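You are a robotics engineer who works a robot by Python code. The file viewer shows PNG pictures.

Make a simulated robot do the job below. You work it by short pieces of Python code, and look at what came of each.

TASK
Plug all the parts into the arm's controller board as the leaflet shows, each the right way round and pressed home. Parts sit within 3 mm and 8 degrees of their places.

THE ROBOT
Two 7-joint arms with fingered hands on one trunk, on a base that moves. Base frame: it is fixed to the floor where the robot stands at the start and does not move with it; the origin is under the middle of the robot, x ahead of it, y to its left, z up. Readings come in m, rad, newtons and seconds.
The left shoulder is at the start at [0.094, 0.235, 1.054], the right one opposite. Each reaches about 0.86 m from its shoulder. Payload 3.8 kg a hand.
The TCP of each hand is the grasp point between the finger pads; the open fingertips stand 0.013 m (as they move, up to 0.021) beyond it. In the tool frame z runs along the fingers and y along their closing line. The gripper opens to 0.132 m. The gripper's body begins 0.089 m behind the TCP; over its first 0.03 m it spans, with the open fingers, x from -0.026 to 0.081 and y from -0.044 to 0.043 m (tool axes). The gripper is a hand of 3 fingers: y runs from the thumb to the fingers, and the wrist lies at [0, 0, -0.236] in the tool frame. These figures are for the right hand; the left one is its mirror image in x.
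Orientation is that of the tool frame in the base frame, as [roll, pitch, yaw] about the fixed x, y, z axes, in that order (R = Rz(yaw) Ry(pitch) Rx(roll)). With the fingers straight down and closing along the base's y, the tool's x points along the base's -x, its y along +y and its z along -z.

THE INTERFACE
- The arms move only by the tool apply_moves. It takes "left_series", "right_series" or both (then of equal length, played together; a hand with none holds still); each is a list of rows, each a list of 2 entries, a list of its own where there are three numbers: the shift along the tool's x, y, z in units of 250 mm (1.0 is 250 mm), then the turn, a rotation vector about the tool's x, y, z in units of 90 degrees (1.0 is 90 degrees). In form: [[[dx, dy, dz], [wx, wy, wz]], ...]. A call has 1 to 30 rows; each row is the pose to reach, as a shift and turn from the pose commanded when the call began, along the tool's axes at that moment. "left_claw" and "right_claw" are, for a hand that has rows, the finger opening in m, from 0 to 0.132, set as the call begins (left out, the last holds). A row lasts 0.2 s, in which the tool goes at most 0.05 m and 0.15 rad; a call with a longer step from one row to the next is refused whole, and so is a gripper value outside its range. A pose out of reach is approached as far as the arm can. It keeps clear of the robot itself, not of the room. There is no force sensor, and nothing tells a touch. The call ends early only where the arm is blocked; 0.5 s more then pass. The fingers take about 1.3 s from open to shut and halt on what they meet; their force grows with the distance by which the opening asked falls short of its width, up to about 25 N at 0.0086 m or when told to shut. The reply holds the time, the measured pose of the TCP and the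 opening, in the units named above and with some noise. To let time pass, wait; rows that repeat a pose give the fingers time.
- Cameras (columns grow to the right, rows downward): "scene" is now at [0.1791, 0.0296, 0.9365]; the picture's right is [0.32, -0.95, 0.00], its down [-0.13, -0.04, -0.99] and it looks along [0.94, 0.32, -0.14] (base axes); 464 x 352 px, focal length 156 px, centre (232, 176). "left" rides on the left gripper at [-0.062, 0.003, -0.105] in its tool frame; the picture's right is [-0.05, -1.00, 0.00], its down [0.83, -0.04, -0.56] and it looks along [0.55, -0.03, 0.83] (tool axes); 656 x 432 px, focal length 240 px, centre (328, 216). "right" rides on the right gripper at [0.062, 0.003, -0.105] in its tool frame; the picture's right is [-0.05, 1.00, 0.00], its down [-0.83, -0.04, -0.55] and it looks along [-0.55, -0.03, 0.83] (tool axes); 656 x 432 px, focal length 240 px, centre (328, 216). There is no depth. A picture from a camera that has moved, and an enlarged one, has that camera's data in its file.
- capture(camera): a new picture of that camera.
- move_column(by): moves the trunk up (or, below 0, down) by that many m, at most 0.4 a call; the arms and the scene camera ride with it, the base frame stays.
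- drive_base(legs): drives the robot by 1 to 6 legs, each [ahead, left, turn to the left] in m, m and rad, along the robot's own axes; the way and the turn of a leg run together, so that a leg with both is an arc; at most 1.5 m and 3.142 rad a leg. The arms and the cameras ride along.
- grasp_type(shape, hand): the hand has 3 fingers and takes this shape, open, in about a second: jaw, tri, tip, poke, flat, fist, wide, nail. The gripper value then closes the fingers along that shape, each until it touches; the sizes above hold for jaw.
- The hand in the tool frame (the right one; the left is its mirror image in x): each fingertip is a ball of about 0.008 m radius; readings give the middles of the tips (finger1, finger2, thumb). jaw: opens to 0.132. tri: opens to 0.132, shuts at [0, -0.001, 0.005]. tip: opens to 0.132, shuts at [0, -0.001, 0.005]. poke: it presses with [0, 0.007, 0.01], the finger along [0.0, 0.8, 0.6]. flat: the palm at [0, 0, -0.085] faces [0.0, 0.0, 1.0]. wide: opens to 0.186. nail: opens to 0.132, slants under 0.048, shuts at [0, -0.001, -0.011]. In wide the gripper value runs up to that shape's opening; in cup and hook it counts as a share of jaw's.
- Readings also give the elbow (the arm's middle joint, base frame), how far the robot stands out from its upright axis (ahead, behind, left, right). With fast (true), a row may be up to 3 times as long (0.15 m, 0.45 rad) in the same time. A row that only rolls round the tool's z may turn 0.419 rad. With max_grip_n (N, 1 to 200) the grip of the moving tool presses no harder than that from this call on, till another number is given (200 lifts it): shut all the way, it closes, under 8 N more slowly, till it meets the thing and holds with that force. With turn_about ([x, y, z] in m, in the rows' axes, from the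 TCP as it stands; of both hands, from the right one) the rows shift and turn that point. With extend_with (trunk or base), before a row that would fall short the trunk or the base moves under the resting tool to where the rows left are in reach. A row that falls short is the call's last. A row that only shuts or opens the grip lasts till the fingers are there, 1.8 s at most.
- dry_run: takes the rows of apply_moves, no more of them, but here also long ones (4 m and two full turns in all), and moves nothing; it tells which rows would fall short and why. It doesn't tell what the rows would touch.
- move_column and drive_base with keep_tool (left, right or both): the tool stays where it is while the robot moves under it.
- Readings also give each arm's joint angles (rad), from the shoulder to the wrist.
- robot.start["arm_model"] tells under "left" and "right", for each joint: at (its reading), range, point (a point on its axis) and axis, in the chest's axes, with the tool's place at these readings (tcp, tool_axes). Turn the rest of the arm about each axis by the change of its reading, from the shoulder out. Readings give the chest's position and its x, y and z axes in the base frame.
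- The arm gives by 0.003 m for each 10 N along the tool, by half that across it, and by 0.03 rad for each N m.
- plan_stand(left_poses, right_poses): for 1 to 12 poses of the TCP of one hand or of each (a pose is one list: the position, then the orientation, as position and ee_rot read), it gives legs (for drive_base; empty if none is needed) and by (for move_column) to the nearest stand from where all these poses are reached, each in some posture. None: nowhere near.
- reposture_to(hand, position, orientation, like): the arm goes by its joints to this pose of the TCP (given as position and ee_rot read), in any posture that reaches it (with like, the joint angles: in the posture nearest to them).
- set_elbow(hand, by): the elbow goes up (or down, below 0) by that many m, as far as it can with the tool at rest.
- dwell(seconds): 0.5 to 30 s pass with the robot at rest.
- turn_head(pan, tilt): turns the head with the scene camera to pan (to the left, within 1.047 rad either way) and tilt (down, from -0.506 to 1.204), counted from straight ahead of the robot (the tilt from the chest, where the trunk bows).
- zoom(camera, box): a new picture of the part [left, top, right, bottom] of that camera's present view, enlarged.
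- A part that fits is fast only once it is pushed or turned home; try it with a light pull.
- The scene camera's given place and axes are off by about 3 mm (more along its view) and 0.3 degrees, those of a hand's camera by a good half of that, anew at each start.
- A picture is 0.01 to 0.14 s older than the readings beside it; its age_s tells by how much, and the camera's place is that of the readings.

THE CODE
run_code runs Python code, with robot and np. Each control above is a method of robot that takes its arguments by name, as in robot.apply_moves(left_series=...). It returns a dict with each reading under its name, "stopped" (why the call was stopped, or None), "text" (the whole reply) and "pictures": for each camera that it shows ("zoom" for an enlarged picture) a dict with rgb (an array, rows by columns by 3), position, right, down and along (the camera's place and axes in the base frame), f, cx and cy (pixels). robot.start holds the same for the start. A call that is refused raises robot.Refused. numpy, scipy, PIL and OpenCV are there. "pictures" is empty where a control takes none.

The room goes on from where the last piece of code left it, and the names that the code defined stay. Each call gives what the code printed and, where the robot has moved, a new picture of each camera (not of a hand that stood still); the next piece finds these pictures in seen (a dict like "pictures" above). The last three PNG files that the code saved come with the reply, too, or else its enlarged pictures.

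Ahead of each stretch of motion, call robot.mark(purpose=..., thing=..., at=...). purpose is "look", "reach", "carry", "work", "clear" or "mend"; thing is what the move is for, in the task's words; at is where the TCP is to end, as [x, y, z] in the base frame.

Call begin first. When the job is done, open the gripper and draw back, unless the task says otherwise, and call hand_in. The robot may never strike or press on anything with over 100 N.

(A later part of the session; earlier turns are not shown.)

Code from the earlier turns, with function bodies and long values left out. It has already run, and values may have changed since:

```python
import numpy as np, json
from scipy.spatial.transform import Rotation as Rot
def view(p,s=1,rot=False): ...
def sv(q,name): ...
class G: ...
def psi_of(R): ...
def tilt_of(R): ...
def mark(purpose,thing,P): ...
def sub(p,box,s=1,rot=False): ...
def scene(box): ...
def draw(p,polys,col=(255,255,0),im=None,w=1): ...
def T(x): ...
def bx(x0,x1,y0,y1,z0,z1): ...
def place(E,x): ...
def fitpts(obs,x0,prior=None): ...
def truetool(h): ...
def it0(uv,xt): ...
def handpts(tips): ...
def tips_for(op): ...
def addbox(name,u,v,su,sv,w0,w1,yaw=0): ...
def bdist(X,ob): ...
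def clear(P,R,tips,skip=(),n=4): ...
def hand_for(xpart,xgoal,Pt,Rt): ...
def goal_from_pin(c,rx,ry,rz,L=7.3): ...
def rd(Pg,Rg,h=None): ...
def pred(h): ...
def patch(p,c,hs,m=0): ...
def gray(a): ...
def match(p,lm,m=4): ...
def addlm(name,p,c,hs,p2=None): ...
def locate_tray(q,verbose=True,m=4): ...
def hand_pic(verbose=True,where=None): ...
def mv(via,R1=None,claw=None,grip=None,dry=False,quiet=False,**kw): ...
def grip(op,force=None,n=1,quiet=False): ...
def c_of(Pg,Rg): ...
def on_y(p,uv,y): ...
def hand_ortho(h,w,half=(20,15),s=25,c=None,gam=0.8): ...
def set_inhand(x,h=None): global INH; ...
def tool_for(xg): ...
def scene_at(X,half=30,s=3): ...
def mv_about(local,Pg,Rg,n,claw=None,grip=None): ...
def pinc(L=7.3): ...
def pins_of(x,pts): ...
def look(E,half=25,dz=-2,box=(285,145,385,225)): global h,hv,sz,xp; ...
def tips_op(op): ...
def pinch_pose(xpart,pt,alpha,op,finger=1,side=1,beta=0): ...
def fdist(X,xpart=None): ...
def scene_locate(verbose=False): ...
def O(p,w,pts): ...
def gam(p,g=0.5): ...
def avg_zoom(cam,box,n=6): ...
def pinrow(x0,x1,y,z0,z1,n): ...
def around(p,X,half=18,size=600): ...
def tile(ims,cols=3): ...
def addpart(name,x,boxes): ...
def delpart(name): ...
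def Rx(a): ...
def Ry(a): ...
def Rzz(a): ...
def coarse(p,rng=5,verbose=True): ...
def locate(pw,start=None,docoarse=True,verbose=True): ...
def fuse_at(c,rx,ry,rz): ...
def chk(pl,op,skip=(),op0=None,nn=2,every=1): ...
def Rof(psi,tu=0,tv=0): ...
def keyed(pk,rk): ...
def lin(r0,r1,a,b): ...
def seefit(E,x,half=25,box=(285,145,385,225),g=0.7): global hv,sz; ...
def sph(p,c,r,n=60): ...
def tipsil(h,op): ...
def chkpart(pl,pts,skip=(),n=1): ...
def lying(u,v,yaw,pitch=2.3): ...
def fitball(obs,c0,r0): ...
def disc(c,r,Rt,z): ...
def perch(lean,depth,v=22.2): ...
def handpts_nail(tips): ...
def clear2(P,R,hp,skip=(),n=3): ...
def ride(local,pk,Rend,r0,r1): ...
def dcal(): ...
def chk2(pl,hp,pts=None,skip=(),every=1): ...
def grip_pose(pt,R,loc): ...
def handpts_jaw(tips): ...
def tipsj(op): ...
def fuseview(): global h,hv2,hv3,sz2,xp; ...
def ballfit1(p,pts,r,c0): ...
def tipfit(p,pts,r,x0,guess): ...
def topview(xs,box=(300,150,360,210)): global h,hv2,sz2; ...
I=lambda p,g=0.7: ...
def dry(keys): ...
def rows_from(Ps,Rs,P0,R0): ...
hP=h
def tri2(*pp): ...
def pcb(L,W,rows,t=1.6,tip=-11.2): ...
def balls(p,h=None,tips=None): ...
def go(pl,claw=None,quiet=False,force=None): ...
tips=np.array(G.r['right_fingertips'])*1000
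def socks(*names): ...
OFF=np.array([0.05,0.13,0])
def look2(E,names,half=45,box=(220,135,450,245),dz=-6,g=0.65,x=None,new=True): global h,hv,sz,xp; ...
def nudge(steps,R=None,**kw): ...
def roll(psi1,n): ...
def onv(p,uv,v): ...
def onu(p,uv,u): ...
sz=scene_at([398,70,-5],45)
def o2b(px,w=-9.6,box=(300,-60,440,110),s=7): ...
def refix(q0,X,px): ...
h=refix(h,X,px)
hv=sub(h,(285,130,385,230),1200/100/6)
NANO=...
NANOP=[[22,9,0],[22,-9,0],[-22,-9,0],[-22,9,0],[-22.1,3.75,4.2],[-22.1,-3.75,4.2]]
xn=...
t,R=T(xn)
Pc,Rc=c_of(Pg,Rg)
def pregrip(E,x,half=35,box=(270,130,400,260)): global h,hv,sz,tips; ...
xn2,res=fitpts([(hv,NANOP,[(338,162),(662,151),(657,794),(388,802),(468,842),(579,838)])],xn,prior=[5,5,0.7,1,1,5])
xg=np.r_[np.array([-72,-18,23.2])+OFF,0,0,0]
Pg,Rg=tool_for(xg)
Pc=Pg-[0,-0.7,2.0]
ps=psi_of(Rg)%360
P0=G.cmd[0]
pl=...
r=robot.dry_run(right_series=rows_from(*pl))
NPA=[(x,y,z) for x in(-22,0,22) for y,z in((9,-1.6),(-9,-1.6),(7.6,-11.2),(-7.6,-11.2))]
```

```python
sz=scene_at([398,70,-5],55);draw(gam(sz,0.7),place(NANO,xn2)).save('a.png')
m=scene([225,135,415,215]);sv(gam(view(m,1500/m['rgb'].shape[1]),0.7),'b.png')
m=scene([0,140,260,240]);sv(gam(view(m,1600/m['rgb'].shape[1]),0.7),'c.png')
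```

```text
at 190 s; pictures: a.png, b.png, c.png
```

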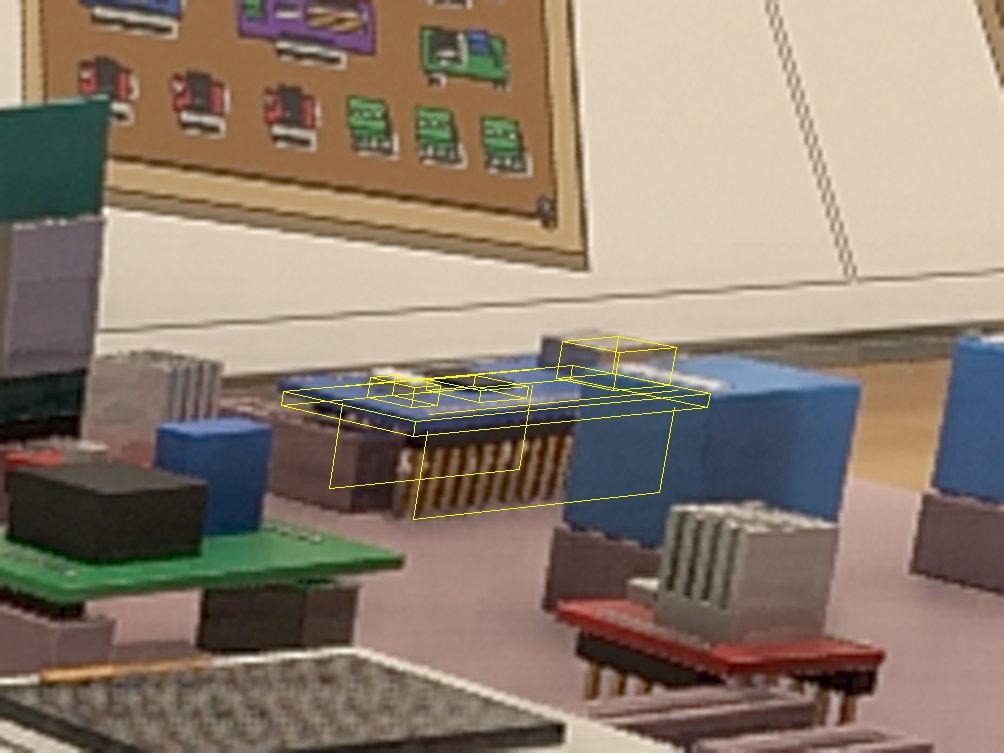

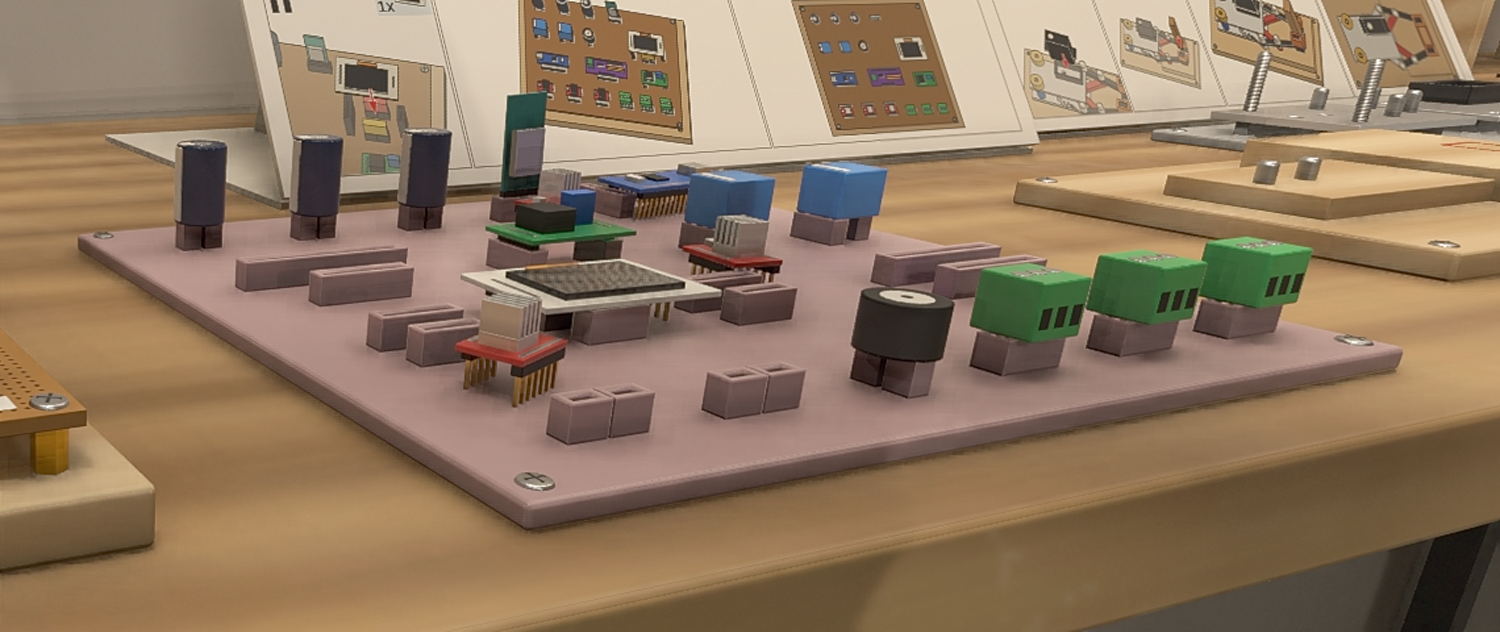

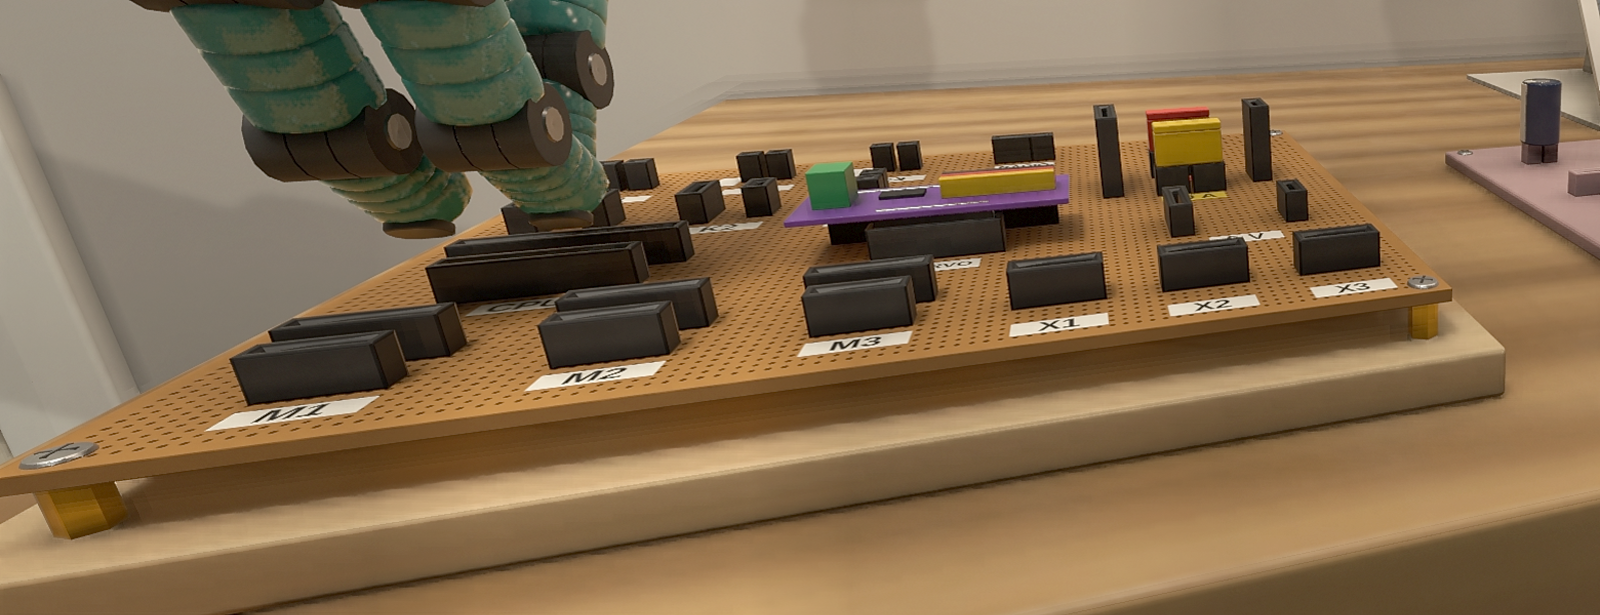

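```python
addpart('nano',xn,[(-22,22,-9,9,-11,0)])
P0=G.cmd[0];Pg=np.array([400.8,72.0,17.])
pl=keyed([(1,P0+[0,0,6]),(3,[-60,-18,52]),(6,[10,-18,60]),(17,[335,10,60]),(20,[393,58,50]),(22,[400,70,30]),(24,Pg)],lin(0,22,[psi_of(G.cmd[1]),*tilt_of(G.cmd[1])],[94.3,0,0.9]))
r=robot.dry_run(right_series=rows_from(*pl));print(r['text']);chk2(pl,handpts_jaw(tipsj(27)),None,every=3)
assert 'every row' in r['text']
mark('mend','blue nano CPU',[401.5,70.6,-2.5]);go(pl,claw=27,force=200)
pregrip(NANO,xn2,box=(285,125,385,225))
```

```text
rows 24 max step 32.4 mm 0.147 rad
every row is in reach
right fingertips at the last pose, as now bent (base frame): [[0.69, 0.028, 0.857], [0.688, 0.004, 0.857], [0.664, 0.018, 0.858]]
0 [-75.1 -17.1  35.1] [(16.0, 'sCPb', 'f2n'), (17.0, 'sCPa', 'th')] 
3 [-42.8 -18.3  58.2] [(28.7, 'pur.1', 'th'), (33.3, 'pur.0', 'thn')] 
6 [ 36.6 -18.   62.2] [(28.2, 'sdispL', 'thn'), (29.3, 'yellow', 'thn')] 
9 [128.  -14.6  62.2] [(32.4, 'sdispR', 'f2n'), (38.1, 'yellow', 'f2n')] 
12 [224.4  -6.9  62.2] [(52.8, 'disp', 'thn'), (58.2, 'h2', 'f2n')] 
15 [310.8   4.9  62.2] [(44.6, 'buck.2', 'f2n'), (45.3, 'drv1.1', 'thn')] 
18 [380.3  42.7  57.1] [(23.2, 'radio', 'f1n'), (38.2, 'rel0', 'thn')] 
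21 [399.8  69.7  32.2] [(21.9, 'rel1', 'thn'), (28.1, 'hSL', 'f1n')] 
23 [400.6  71.7  19.2] [(16.0, 'nano.0', 'th'), (16.4, 'hSL', 'f1n')] 
t 194.9 P [400.68  72.94  16.62] psi 94.60 tilt [-0.4   0.63] open 26.5 stopped None q [ 2.19  1.62 -1.74  1.7   1.83 -1.38  0.42]
tray fix 5 adj [ 0.55 -1.36  0.23 -0.34 -1.23  0.19] res {} rms 0.03
true tool [401.36  71.56  16.92] psi 94.62 tilt [-0.33  0.61] true-cmd [ 0.56 -0.44 -0.08]
open 26.5 [[11.8, 20.9, 4.8], [-12.2, 22.6, 5.0], [0.1, -22.9, 4.6]] 
tips in part frame [[9.42, -21.55, 19.17], [-14.54, -23.69, 18.97], [-3.07, 22.03, 19.31]]
at 195 s; pictures: scene, right, a.png, b.png
```

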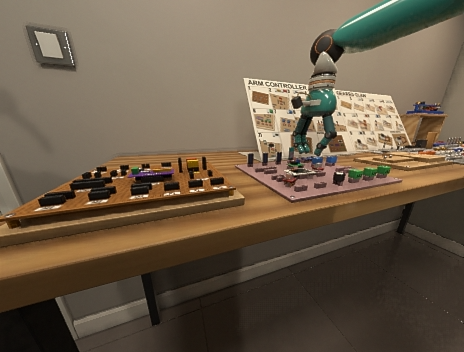

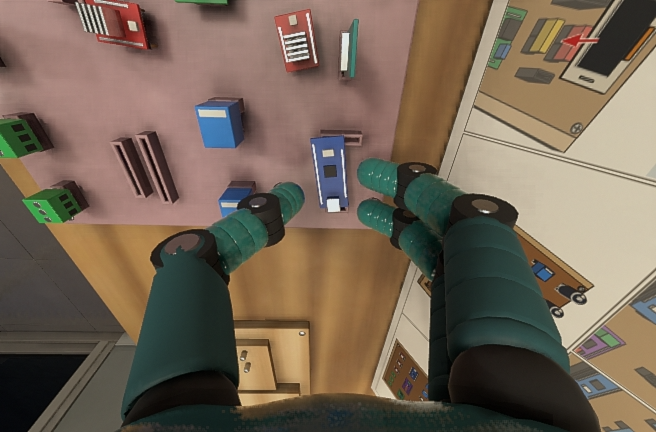

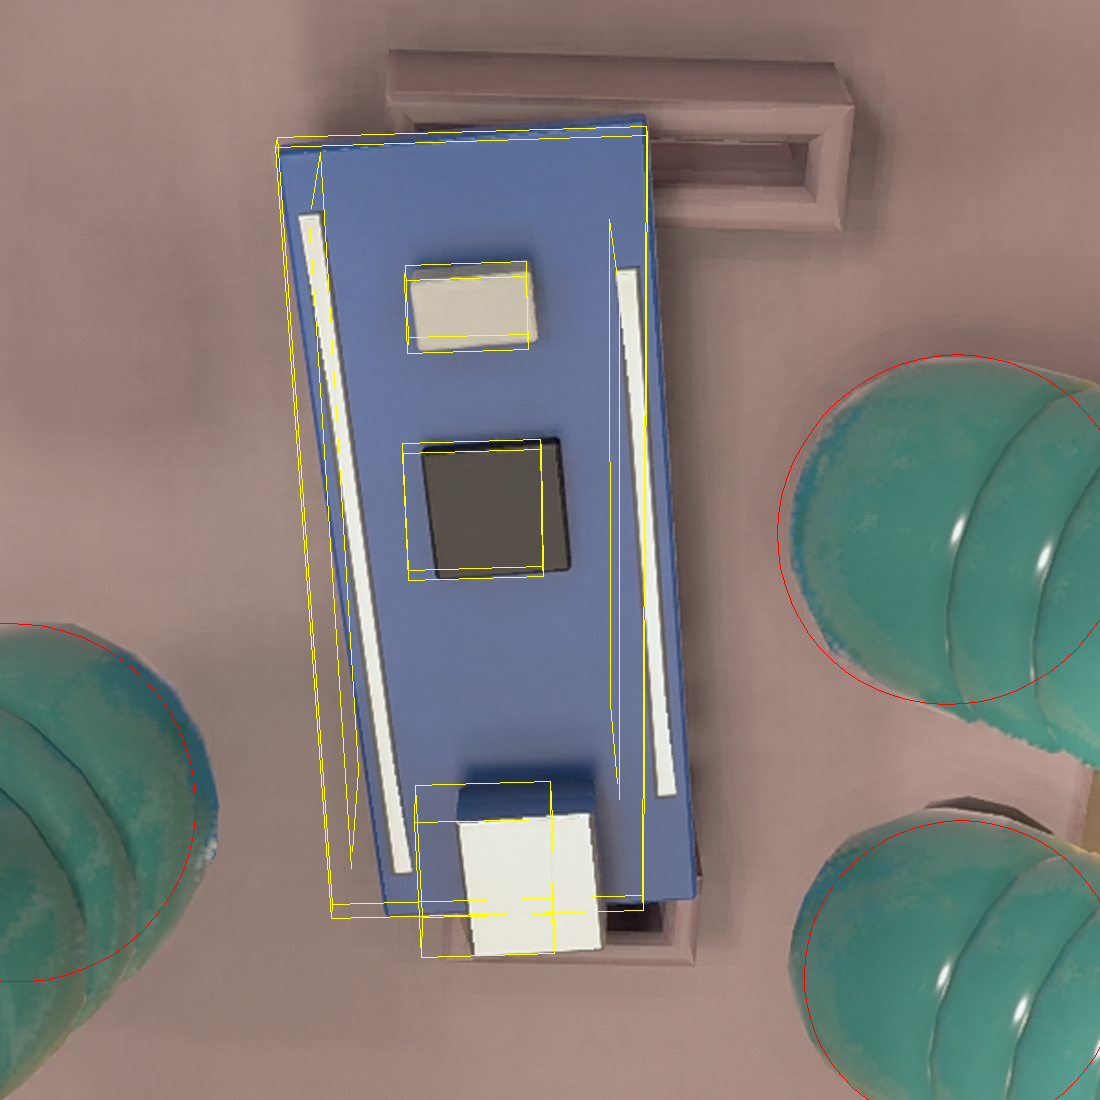

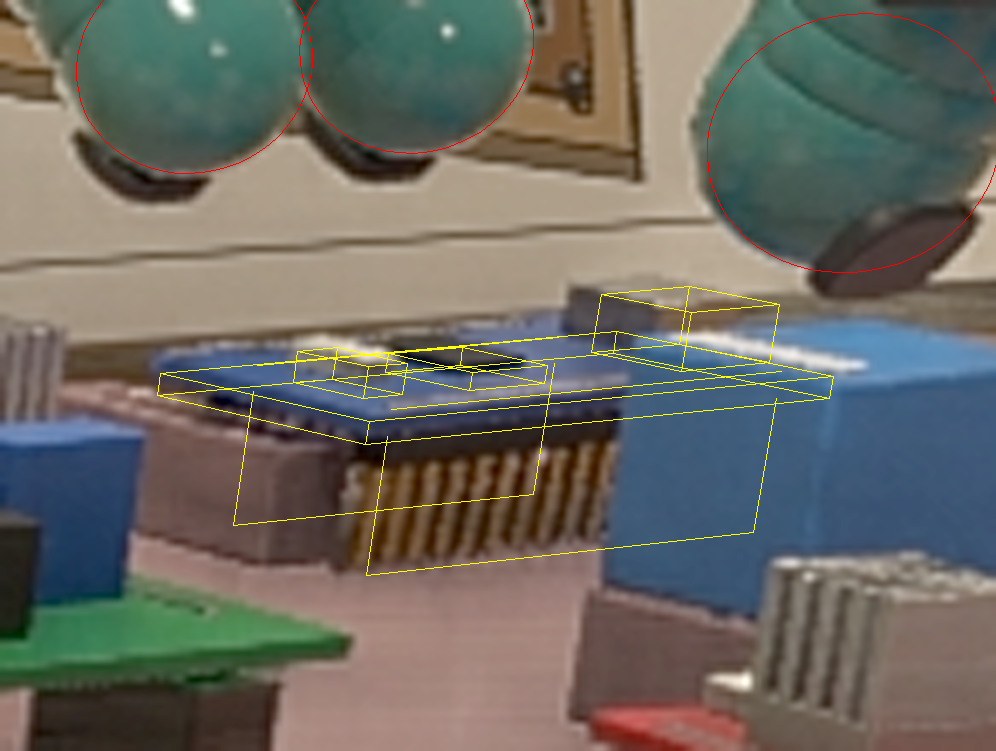

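```python
xn3,res=fitpts([(hv,NANOP+[[-13.4,3.75,4.2],[-13.4,-3.75,4.2]],[(277,154),(647,122),(696,898),(386,916),(474,957),(603,951),(458,823),(591,814)]),(sz,[[22,-9,0],[-13.4,-3.75,4.2],[18.5,7.6,-11.2]],[(150,356),(567,288),(340,570)])],xn2,prior=[50,50,50,50,50,50]);print(xn3.round(2),res.round(2))
print(pins_of(xn3,[(19,7.6,-11.2),(-19,7.6,-11.2),(15,-7.6,-11.2),(-15,-7.6,-11.2),(15.3,-8.85,-4.2),(15.3,-6.35,-4.2),(-15.3,-8.85,-4.2),(19.3,6.35,-4.2),(-19.3,6.35,-4.2)]).round(1).tolist())
draw(gam(hv,0.7),place(NANO,xn3)).save('a.png');sz=scene_at([386,70,-9],18);draw(sz,socks('hSL','hSR'),col=(0,255,255),im=draw(gam(sz,0.5),place(NANO,xn3))).save('b.png');sv(gam(sz,0.5),'c.png')
```

```text
[398.01  72.4   -6.69  -5.53  -1.09 187.42] [ 0.27 -0.14  0.33  0.09  0.19  0.15  0.09 -0.22 -0.13 -0.34  0.08 -0.27 -0.11 -0.25  0.12 -0.08  0.17 -0.13  0.27 -0.33  0.63  0.14 -0.    0.    0.   -0.01
 -0.    0.01]
[[379.8, 63.5, -18.2], [417.5, 68.4, -18.9], [381.8, 79.0, -16.8], [411.6, 82.9, -17.4], [381.6, 79.6, -9.7], [381.9, 77.1, -10.0], [411.9, 83.5, -10.3], [379.6, 64.0, -11.1], [417.8, 69.0, -11.8]]
at 195 s; pictures: a.png, b.png, c.png
```

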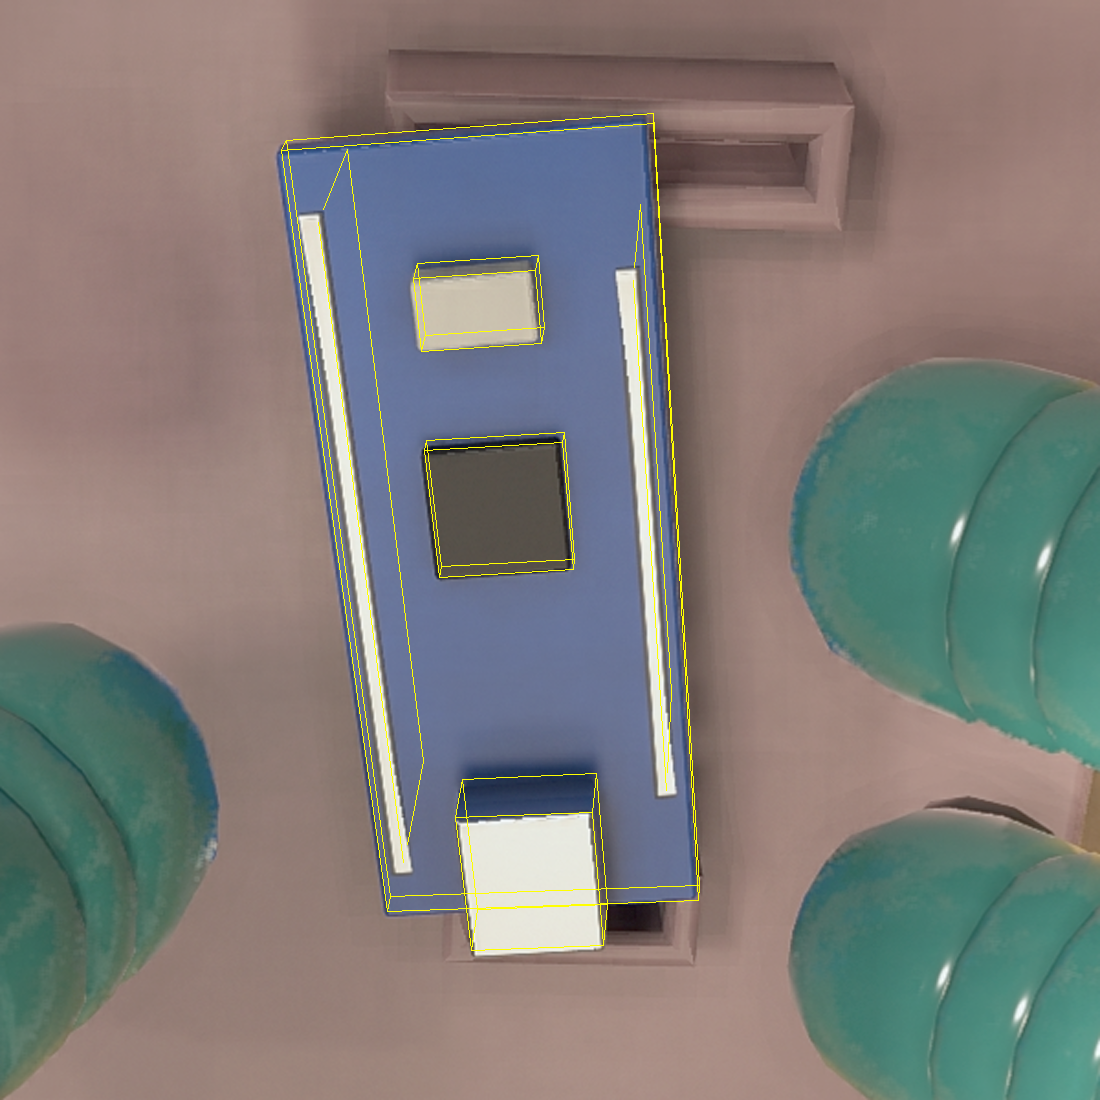

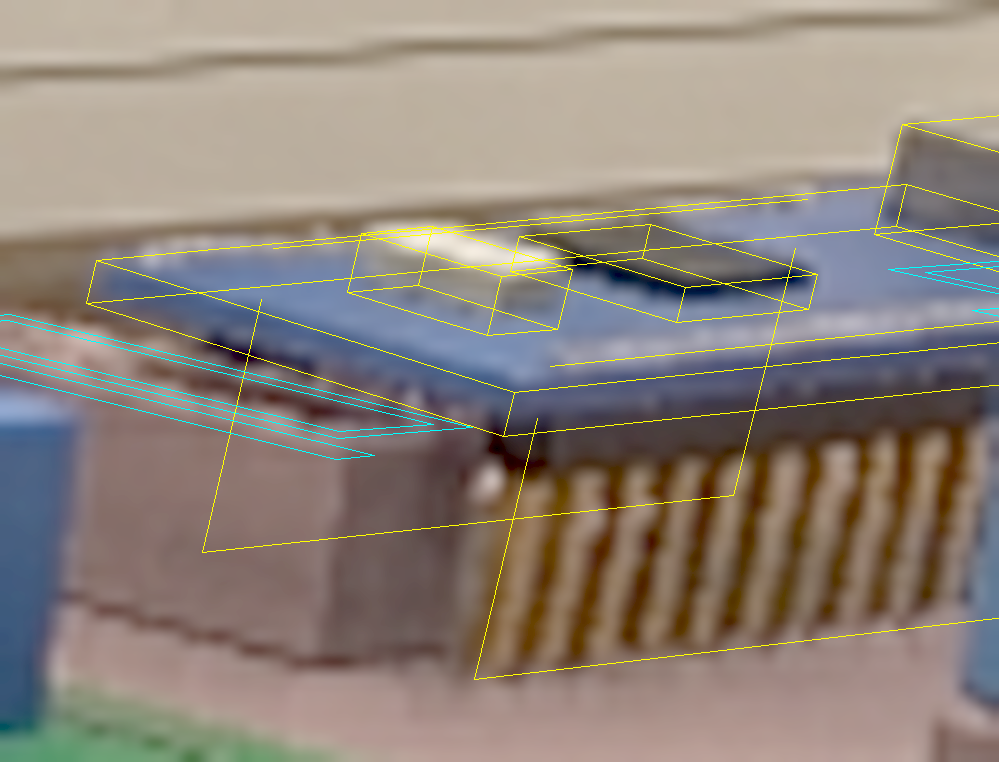

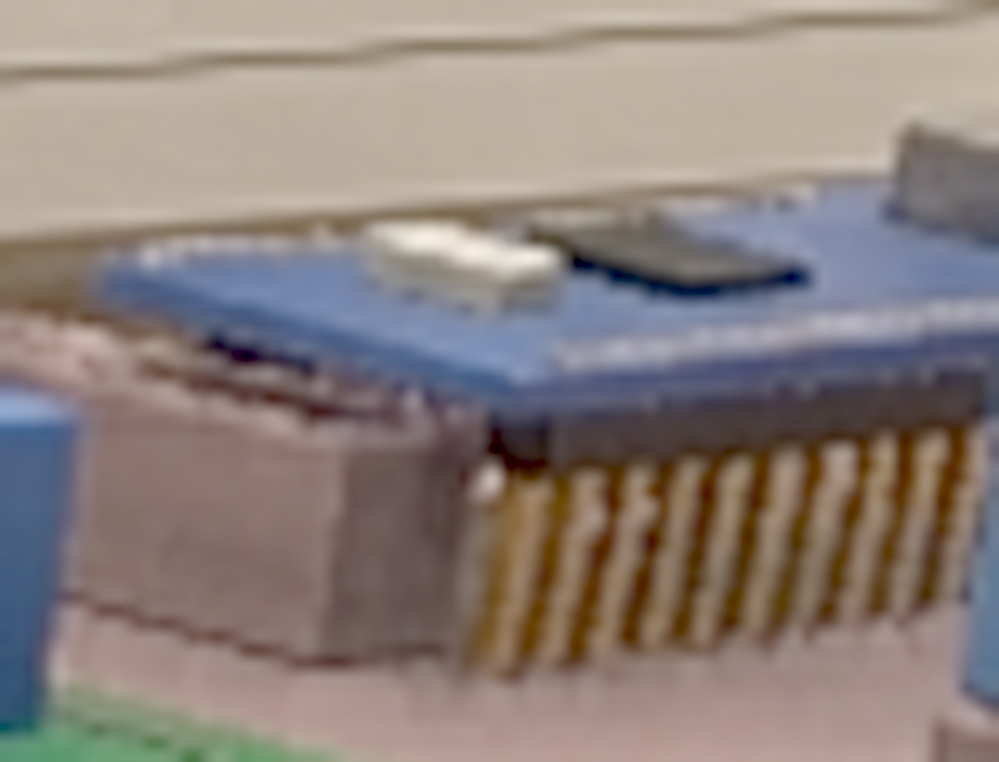

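```python
xn3=np.array([398.0,72.3,-6.55,-5.0,-0.8,187.45]);t,R=T(xn3)
def edge_grip(x,along,side,hf,ht,W,zf=5.2,zt=4.3,y0=-0.2):
    "tool pose for a grip across the part's y (side=+1: fingers on the part's +y); ball centres hf, ht above the top face"
    t,R=T(x);yf=W/2+6.4;yt=W/2+7.0
    a=np.arctan2(hf-ht,yf+yt)-np.arctan2(-(zf-zt),yf+yt)
    y=R@np.array([0,side*np.cos(a),np.sin(a)]);z=R@np.array([0,side*np.sin(a),-np.cos(a)]);Rg=np.c_[np.cross(y,z),y,z]
    return t+R@np.array([along,0,(hf+ht)/2])-Rg@np.array([0,y0,(zf+zt)/2]),Rg
for al in (-4,-5,-6):
    Pg,Rg=edge_grip(xn3,al,-1,-0.8,-0.3,18);print(al,Pg.round(2),round(psi_of(Rg),1),tilt_of(Rg).round(1),clear2(Pg,Rg,handpts_jaw(tipsj(26)),('nano.0',),4),clear2(Pg,Rg,handpts_jaw(tipsj(15)),('nano.0',),3))
Pg,Rg=edge_grip(xn3,-5.3,-1,-0.8,-0.3,18);print(((tipsj(15)@Rg.T+Pg-t)@R).round(2))
Pc,Rc=c_of(Pg,Rg);Pc[2]-=0.7
pl=keyed([(1,Pc+[-0.5,0,14]),(2,Pc+[0,0,7]),(3,Pc+[0,0,2]),(4,Pc)],[(2,psi_of(Rc),*tilt_of(Rc))])
mark('reach','blue nano CPU',Pg);go(pl)
pregrip(NANO,xn3)
```

```text
-4 [402.05  72.6   -2.41] 97.4 [-1.5  5.6] [(-1.1, 'tray', 'thn'), (1.0, 'hSL', 'f1'), (2.8, 'rel1', 'thm'), (6.2, 'hSR', 'f2')] [(-0.8, 'tray', 'thn'), (0.6, 'hSL', 'f1'), (1.9, 'hSR', 'f2')]
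-5 [403.04  72.73  -2.42] 97.4 [-1.5  5.6] [(-1.1, 'tray', 'thn'), (1.8, 'hSL', 'f1'), (2.9, 'rel1', 'thm'), (5.7, 'hSR', 'f2')] [(-0.8, 'tray', 'thn'), (1.3, 'hSR', 'f2'), (1.5, 'hSL', 'f1')]
-6 [404.04  72.86  -2.44] 97.4 [-1.5  5.6] [(-1.2, 'tray', 'thn'), (2.7, 'hSL', 'f1'), (3.0, 'rel1', 'thm'), (5.3, 'hSR', 'f2')] [(-0.8, 'tray', 'thn'), (0.7, 'hSR', 'f2'), (2.4, 'hSL', 'f1')]
[[  6.4  -15.5   -0.6 ]
 [-17.   -15.5   -0.6 ]
 [ -5.3   15.81  -0.  ]]
rows 4 max step 7.0 mm 0.051 rad
t 195.9 P [402.26  73.21  -1.08] psi 97.21 tilt [-1.59  5.66] open 25.9 stopped None q [ 2.14  1.67 -1.75  1.78  1.77 -1.25  0.4 ]
tray fix 4 adj [ 0.9  -0.62 -0.35  0.1  -1.55  0.87] res {} rms 0.06
true tool [403.31  72.66  -1.34] psi 97.27 tilt [-1.5   5.66] true-cmd [ 0.53 -0.56  1.7 ]
open 25.9 [[11.8, 20.9, 4.8], [-12.2, 22.6, 5.0], [0.0, -22.6, 3.7]] 
tips in part frame [[6.53, -21.11, 0.78], [-17.48, -22.77, 0.62], [-5.2, 22.42, 1.27]]
at 196 s; pictures: scene, right, a.png, b.png
```

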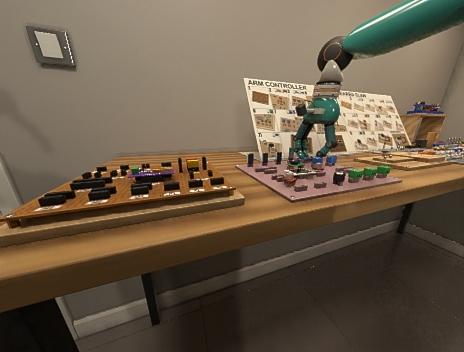

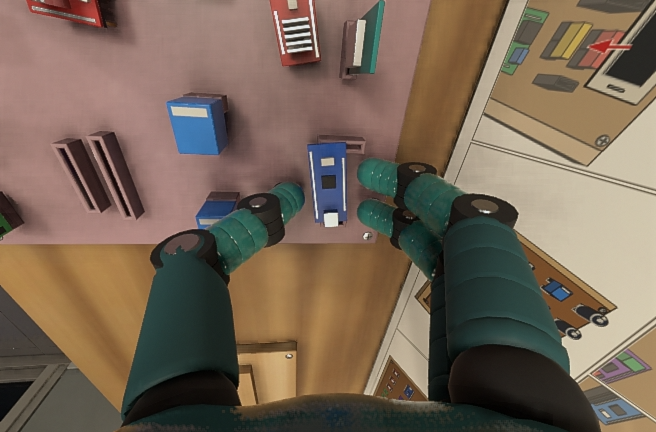

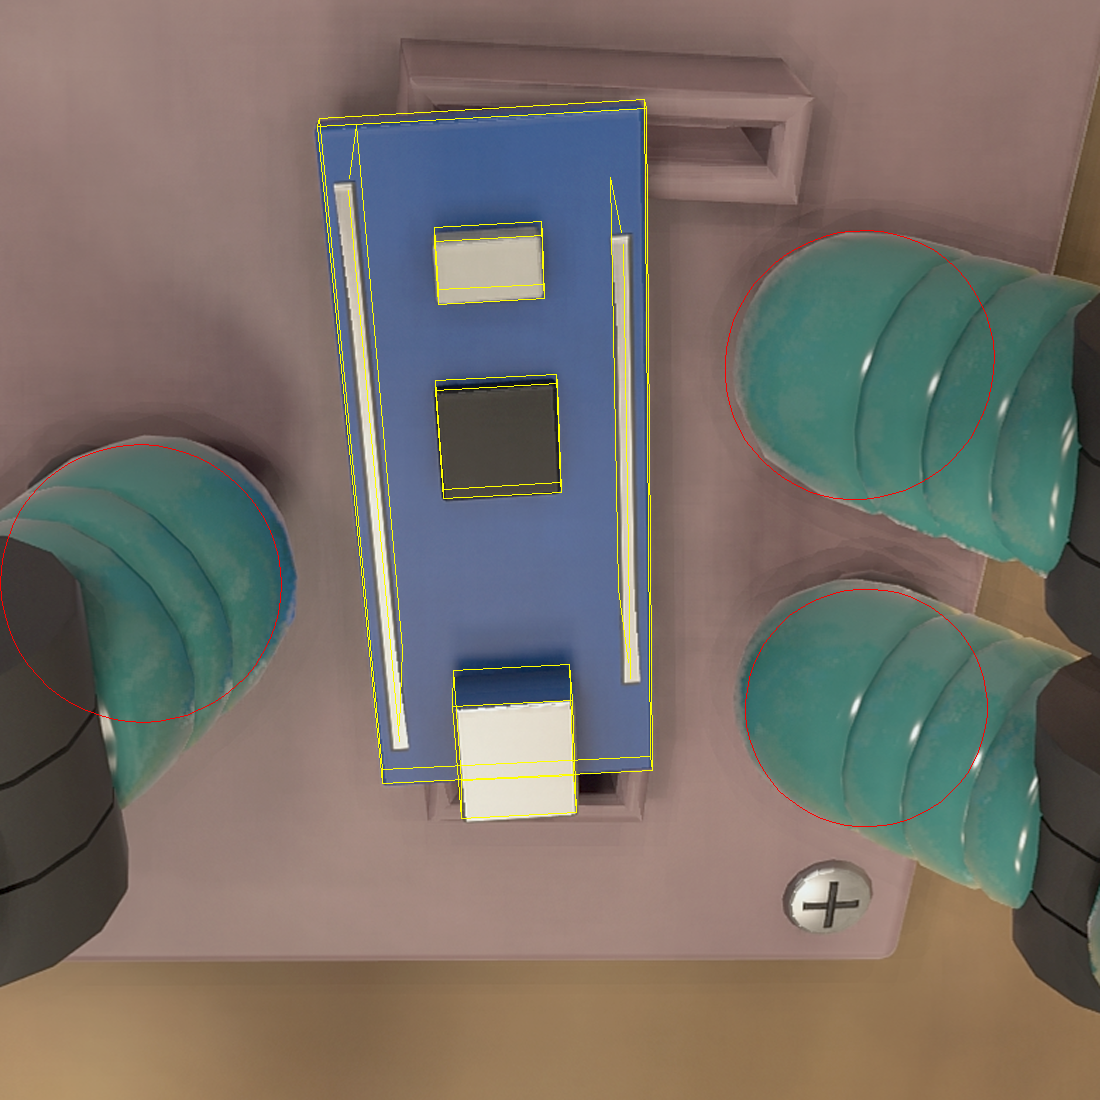

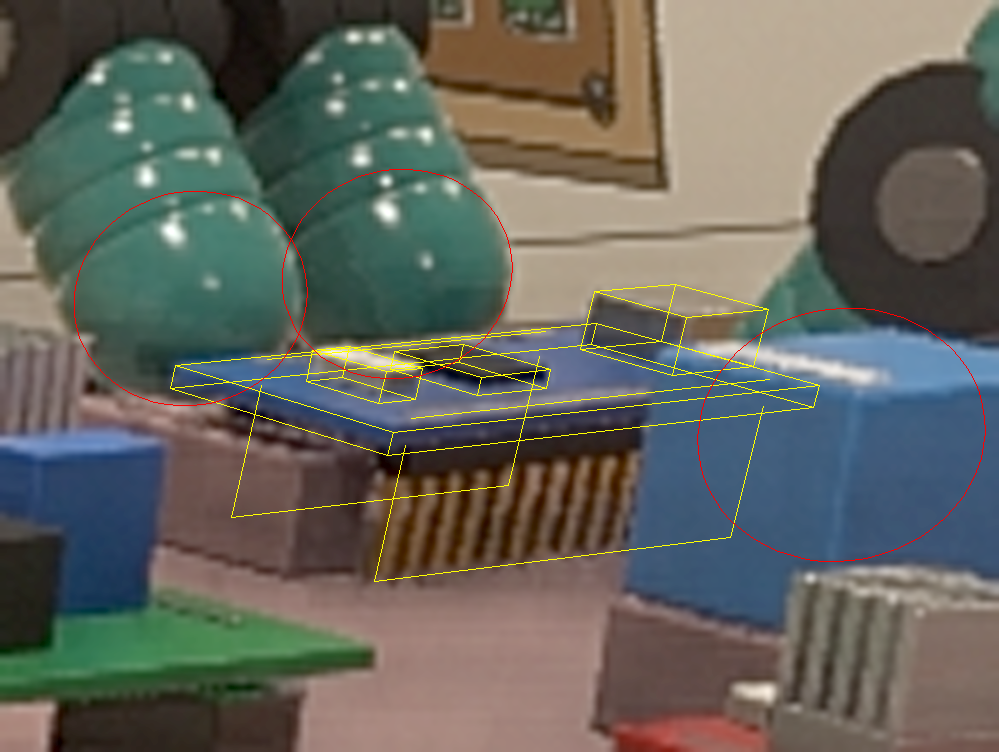

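```python
Rg=Rof(97.4,-0.8,1.2);Pg=np.array([403.2,72.9,-2.35])
print(clear2(Pg,Rg,handpts_jaw(tipsj(26)),('nano.0',),4),clear2(Pg,Rg,handpts_jaw(tipsj(15)),('nano.0',),4));print((tipsj(15)@Rg.T+Pg).round(1))
Pc,Rc=c_of(Pg,Rg);Pc[2]+=0.6
P0,R0=G.cmd;print(Pc-P0)
d=Pc-P0
nudge([d*0.5+[0,0,0.3],d,d,d,d+[0,0,-0.6],d+[0,0,-1.1]],R=None,claw=6,force=6) if False else None
Rs=[R0@Rot.from_rotvec(Rot.from_matrix(R0.T@Rc).as_rotvec()*f).as_matrix() for f in (0.6,1)]
go((np.array([P0+d*0.5+[0,0,0.2],Pc]),Rs,P0,R0),quiet=True)
nudge([(0,0,0)]*3+[(0,0,-0.6),(0,0,-1.1)],claw=6,force=6)
pregrip(NANO,xn3)
```

```text
[(0.8, 'tray', 'thn'), (1.3, 'hSL', 'f1'), (5.1, 'hSR', 'f2'), (5.6, 'rel1', 'thm')] [(0.7, 'hSR', 'f2'), (0.7, 'tray', 'thn'), (1.3, 'hSL', 'f1'), (8.6, 'rel1', 'thm')]
[[389.6  86.7  -6.9]
 [412.8  89.7  -7.1]
 [405.2  57.1  -6.7]]
[-0.107   0.2444 -0.4051]
t 198.6 P [402.45  72.13  -3.18] psi 97.17 tilt [-0.92  1.3 ] open 12.5 stopped None q [ 2.14  1.62 -1.74  1.71  1.81 -1.32  0.37]
tray fix 4 adj [ 0.56 -0.42  0.02  0.15 -1.73  1.23] res {} rms 0.08
true tool [403.18  71.8   -3.06] psi 97.24 tilt [-0.82  1.31] true-cmd [ 0.5  -1.66  1.48]
open 12.5 [[12.2, 16.6, 4.5], [-12.7, 15.7, 6.1], [-0.3, -14.6, 3.4]] 
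tips in part frame [[7.11, -15.47, -1.92], [-17.79, -14.39, -3.39], [-5.28, 15.64, 1.17]]
at 199 s; pictures: scene, right, a.png, b.png
```

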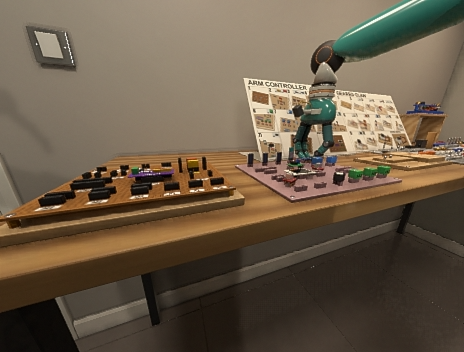

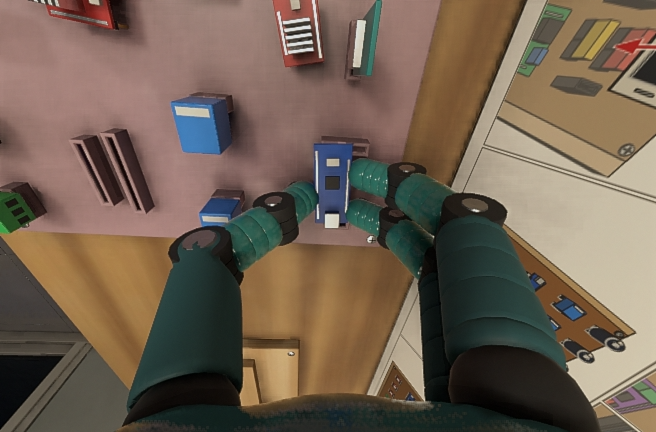

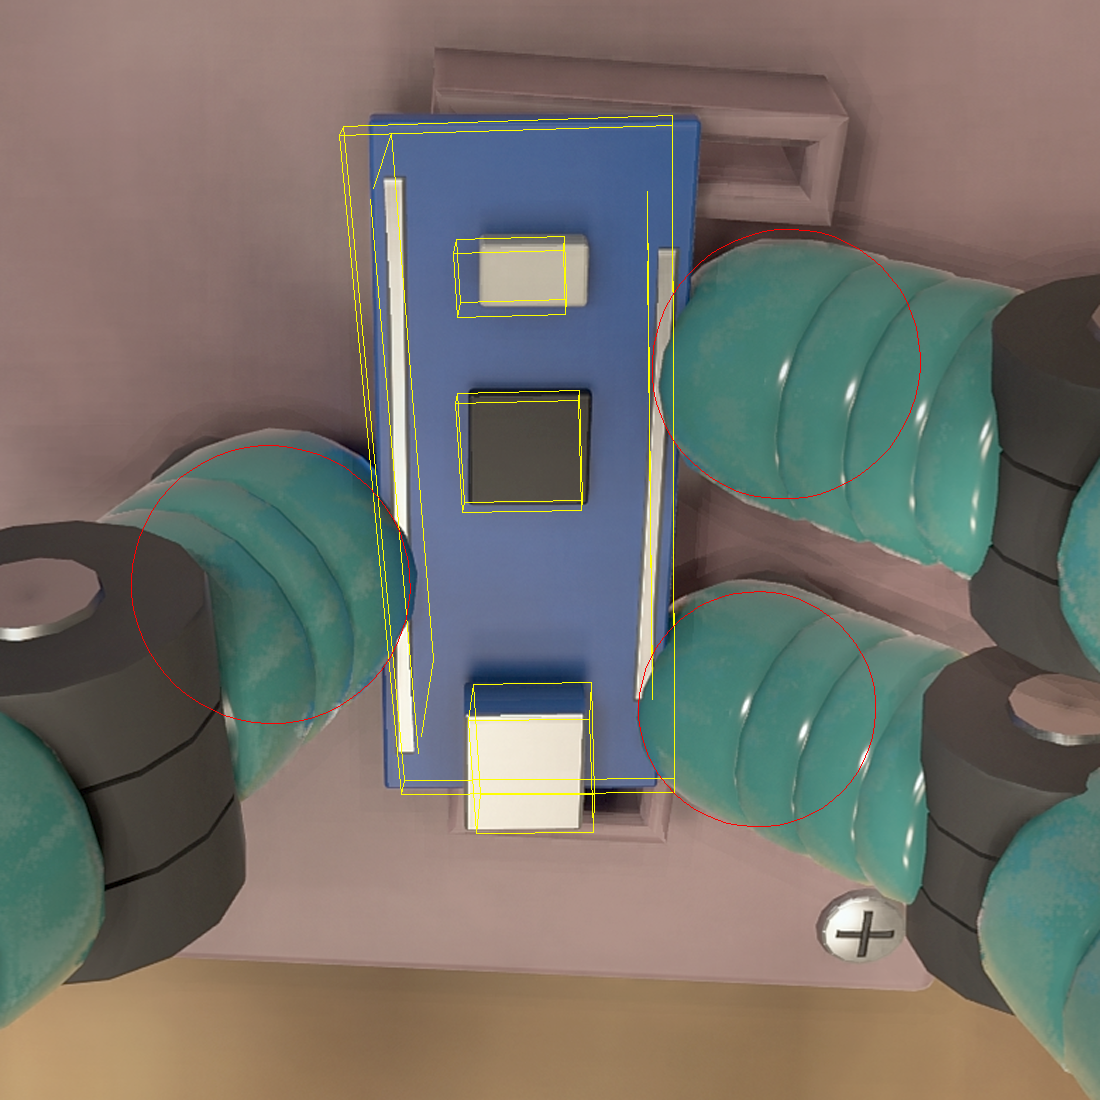

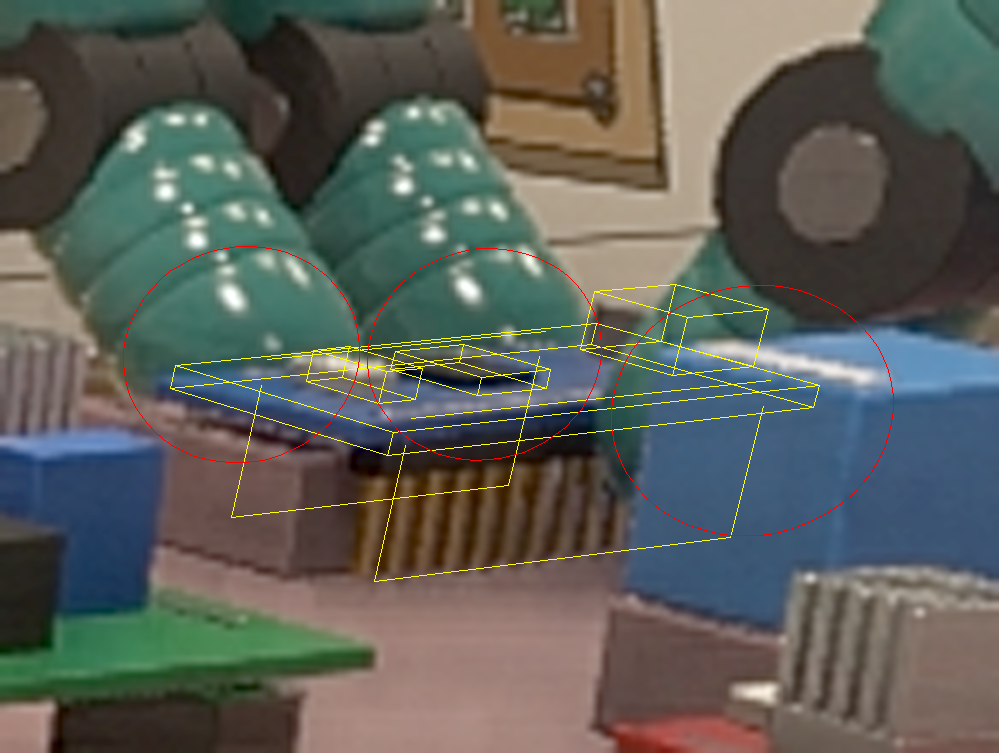

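```python
xn4,res=fitpts([(hv,NANOP,[(370,123),(701,125),(655,787),(385,789),(465,829),(579,828)])],xn2,prior=[5,5,0.7,1,1,5]);print(xn4.round(2),res.round(2));set_inhand(xn4)
mark('carry','blue nano CPU',[-77,-18,29])
nudge([(0,0.3,1.5),(0,0.6,4),(0,0.8,8),(0,0.8,13)])
look2(NANO,(),35,(270,130,400,260))
```

```text
[397.9   72.54  -7.23  -0.19  -0.41 183.78] [-0.03  0.02  0.02  0.    0.07  0.09 -0.08  0.01 -0.07 -0.08  0.09 -0.04 -0.02  0.05 -0.05  0.05 -0.02  0.01]
in hand [5.09 1.3  4.25]
t 199.7 P [400.98  72.99   8.42] psi 97.17 tilt [-0.92  1.3 ] open 12.4 stopped None q [ 2.16  1.62 -1.73  1.7   1.82 -1.35  0.37]
tray fix 6 adj [ 1.39 -0.42  0.35 -1.12 -1.88  0.83] res {} rms 0.09
true tool [402.56  72.5    8.87] psi 97.22 tilt [-0.81  1.24] true-cmd [-0.11 -1.76  0.42]
tips [[12.2, 16.6, 4.5], [-12.7, 15.7, 6.1], [-0.3, -14.6, 3.4]] open 12.4
pred [ 397.29   73.24    4.71   -0.12   -0.41 -176.25]
at 200 s; pictures: scene, right, a.png, b.png
```

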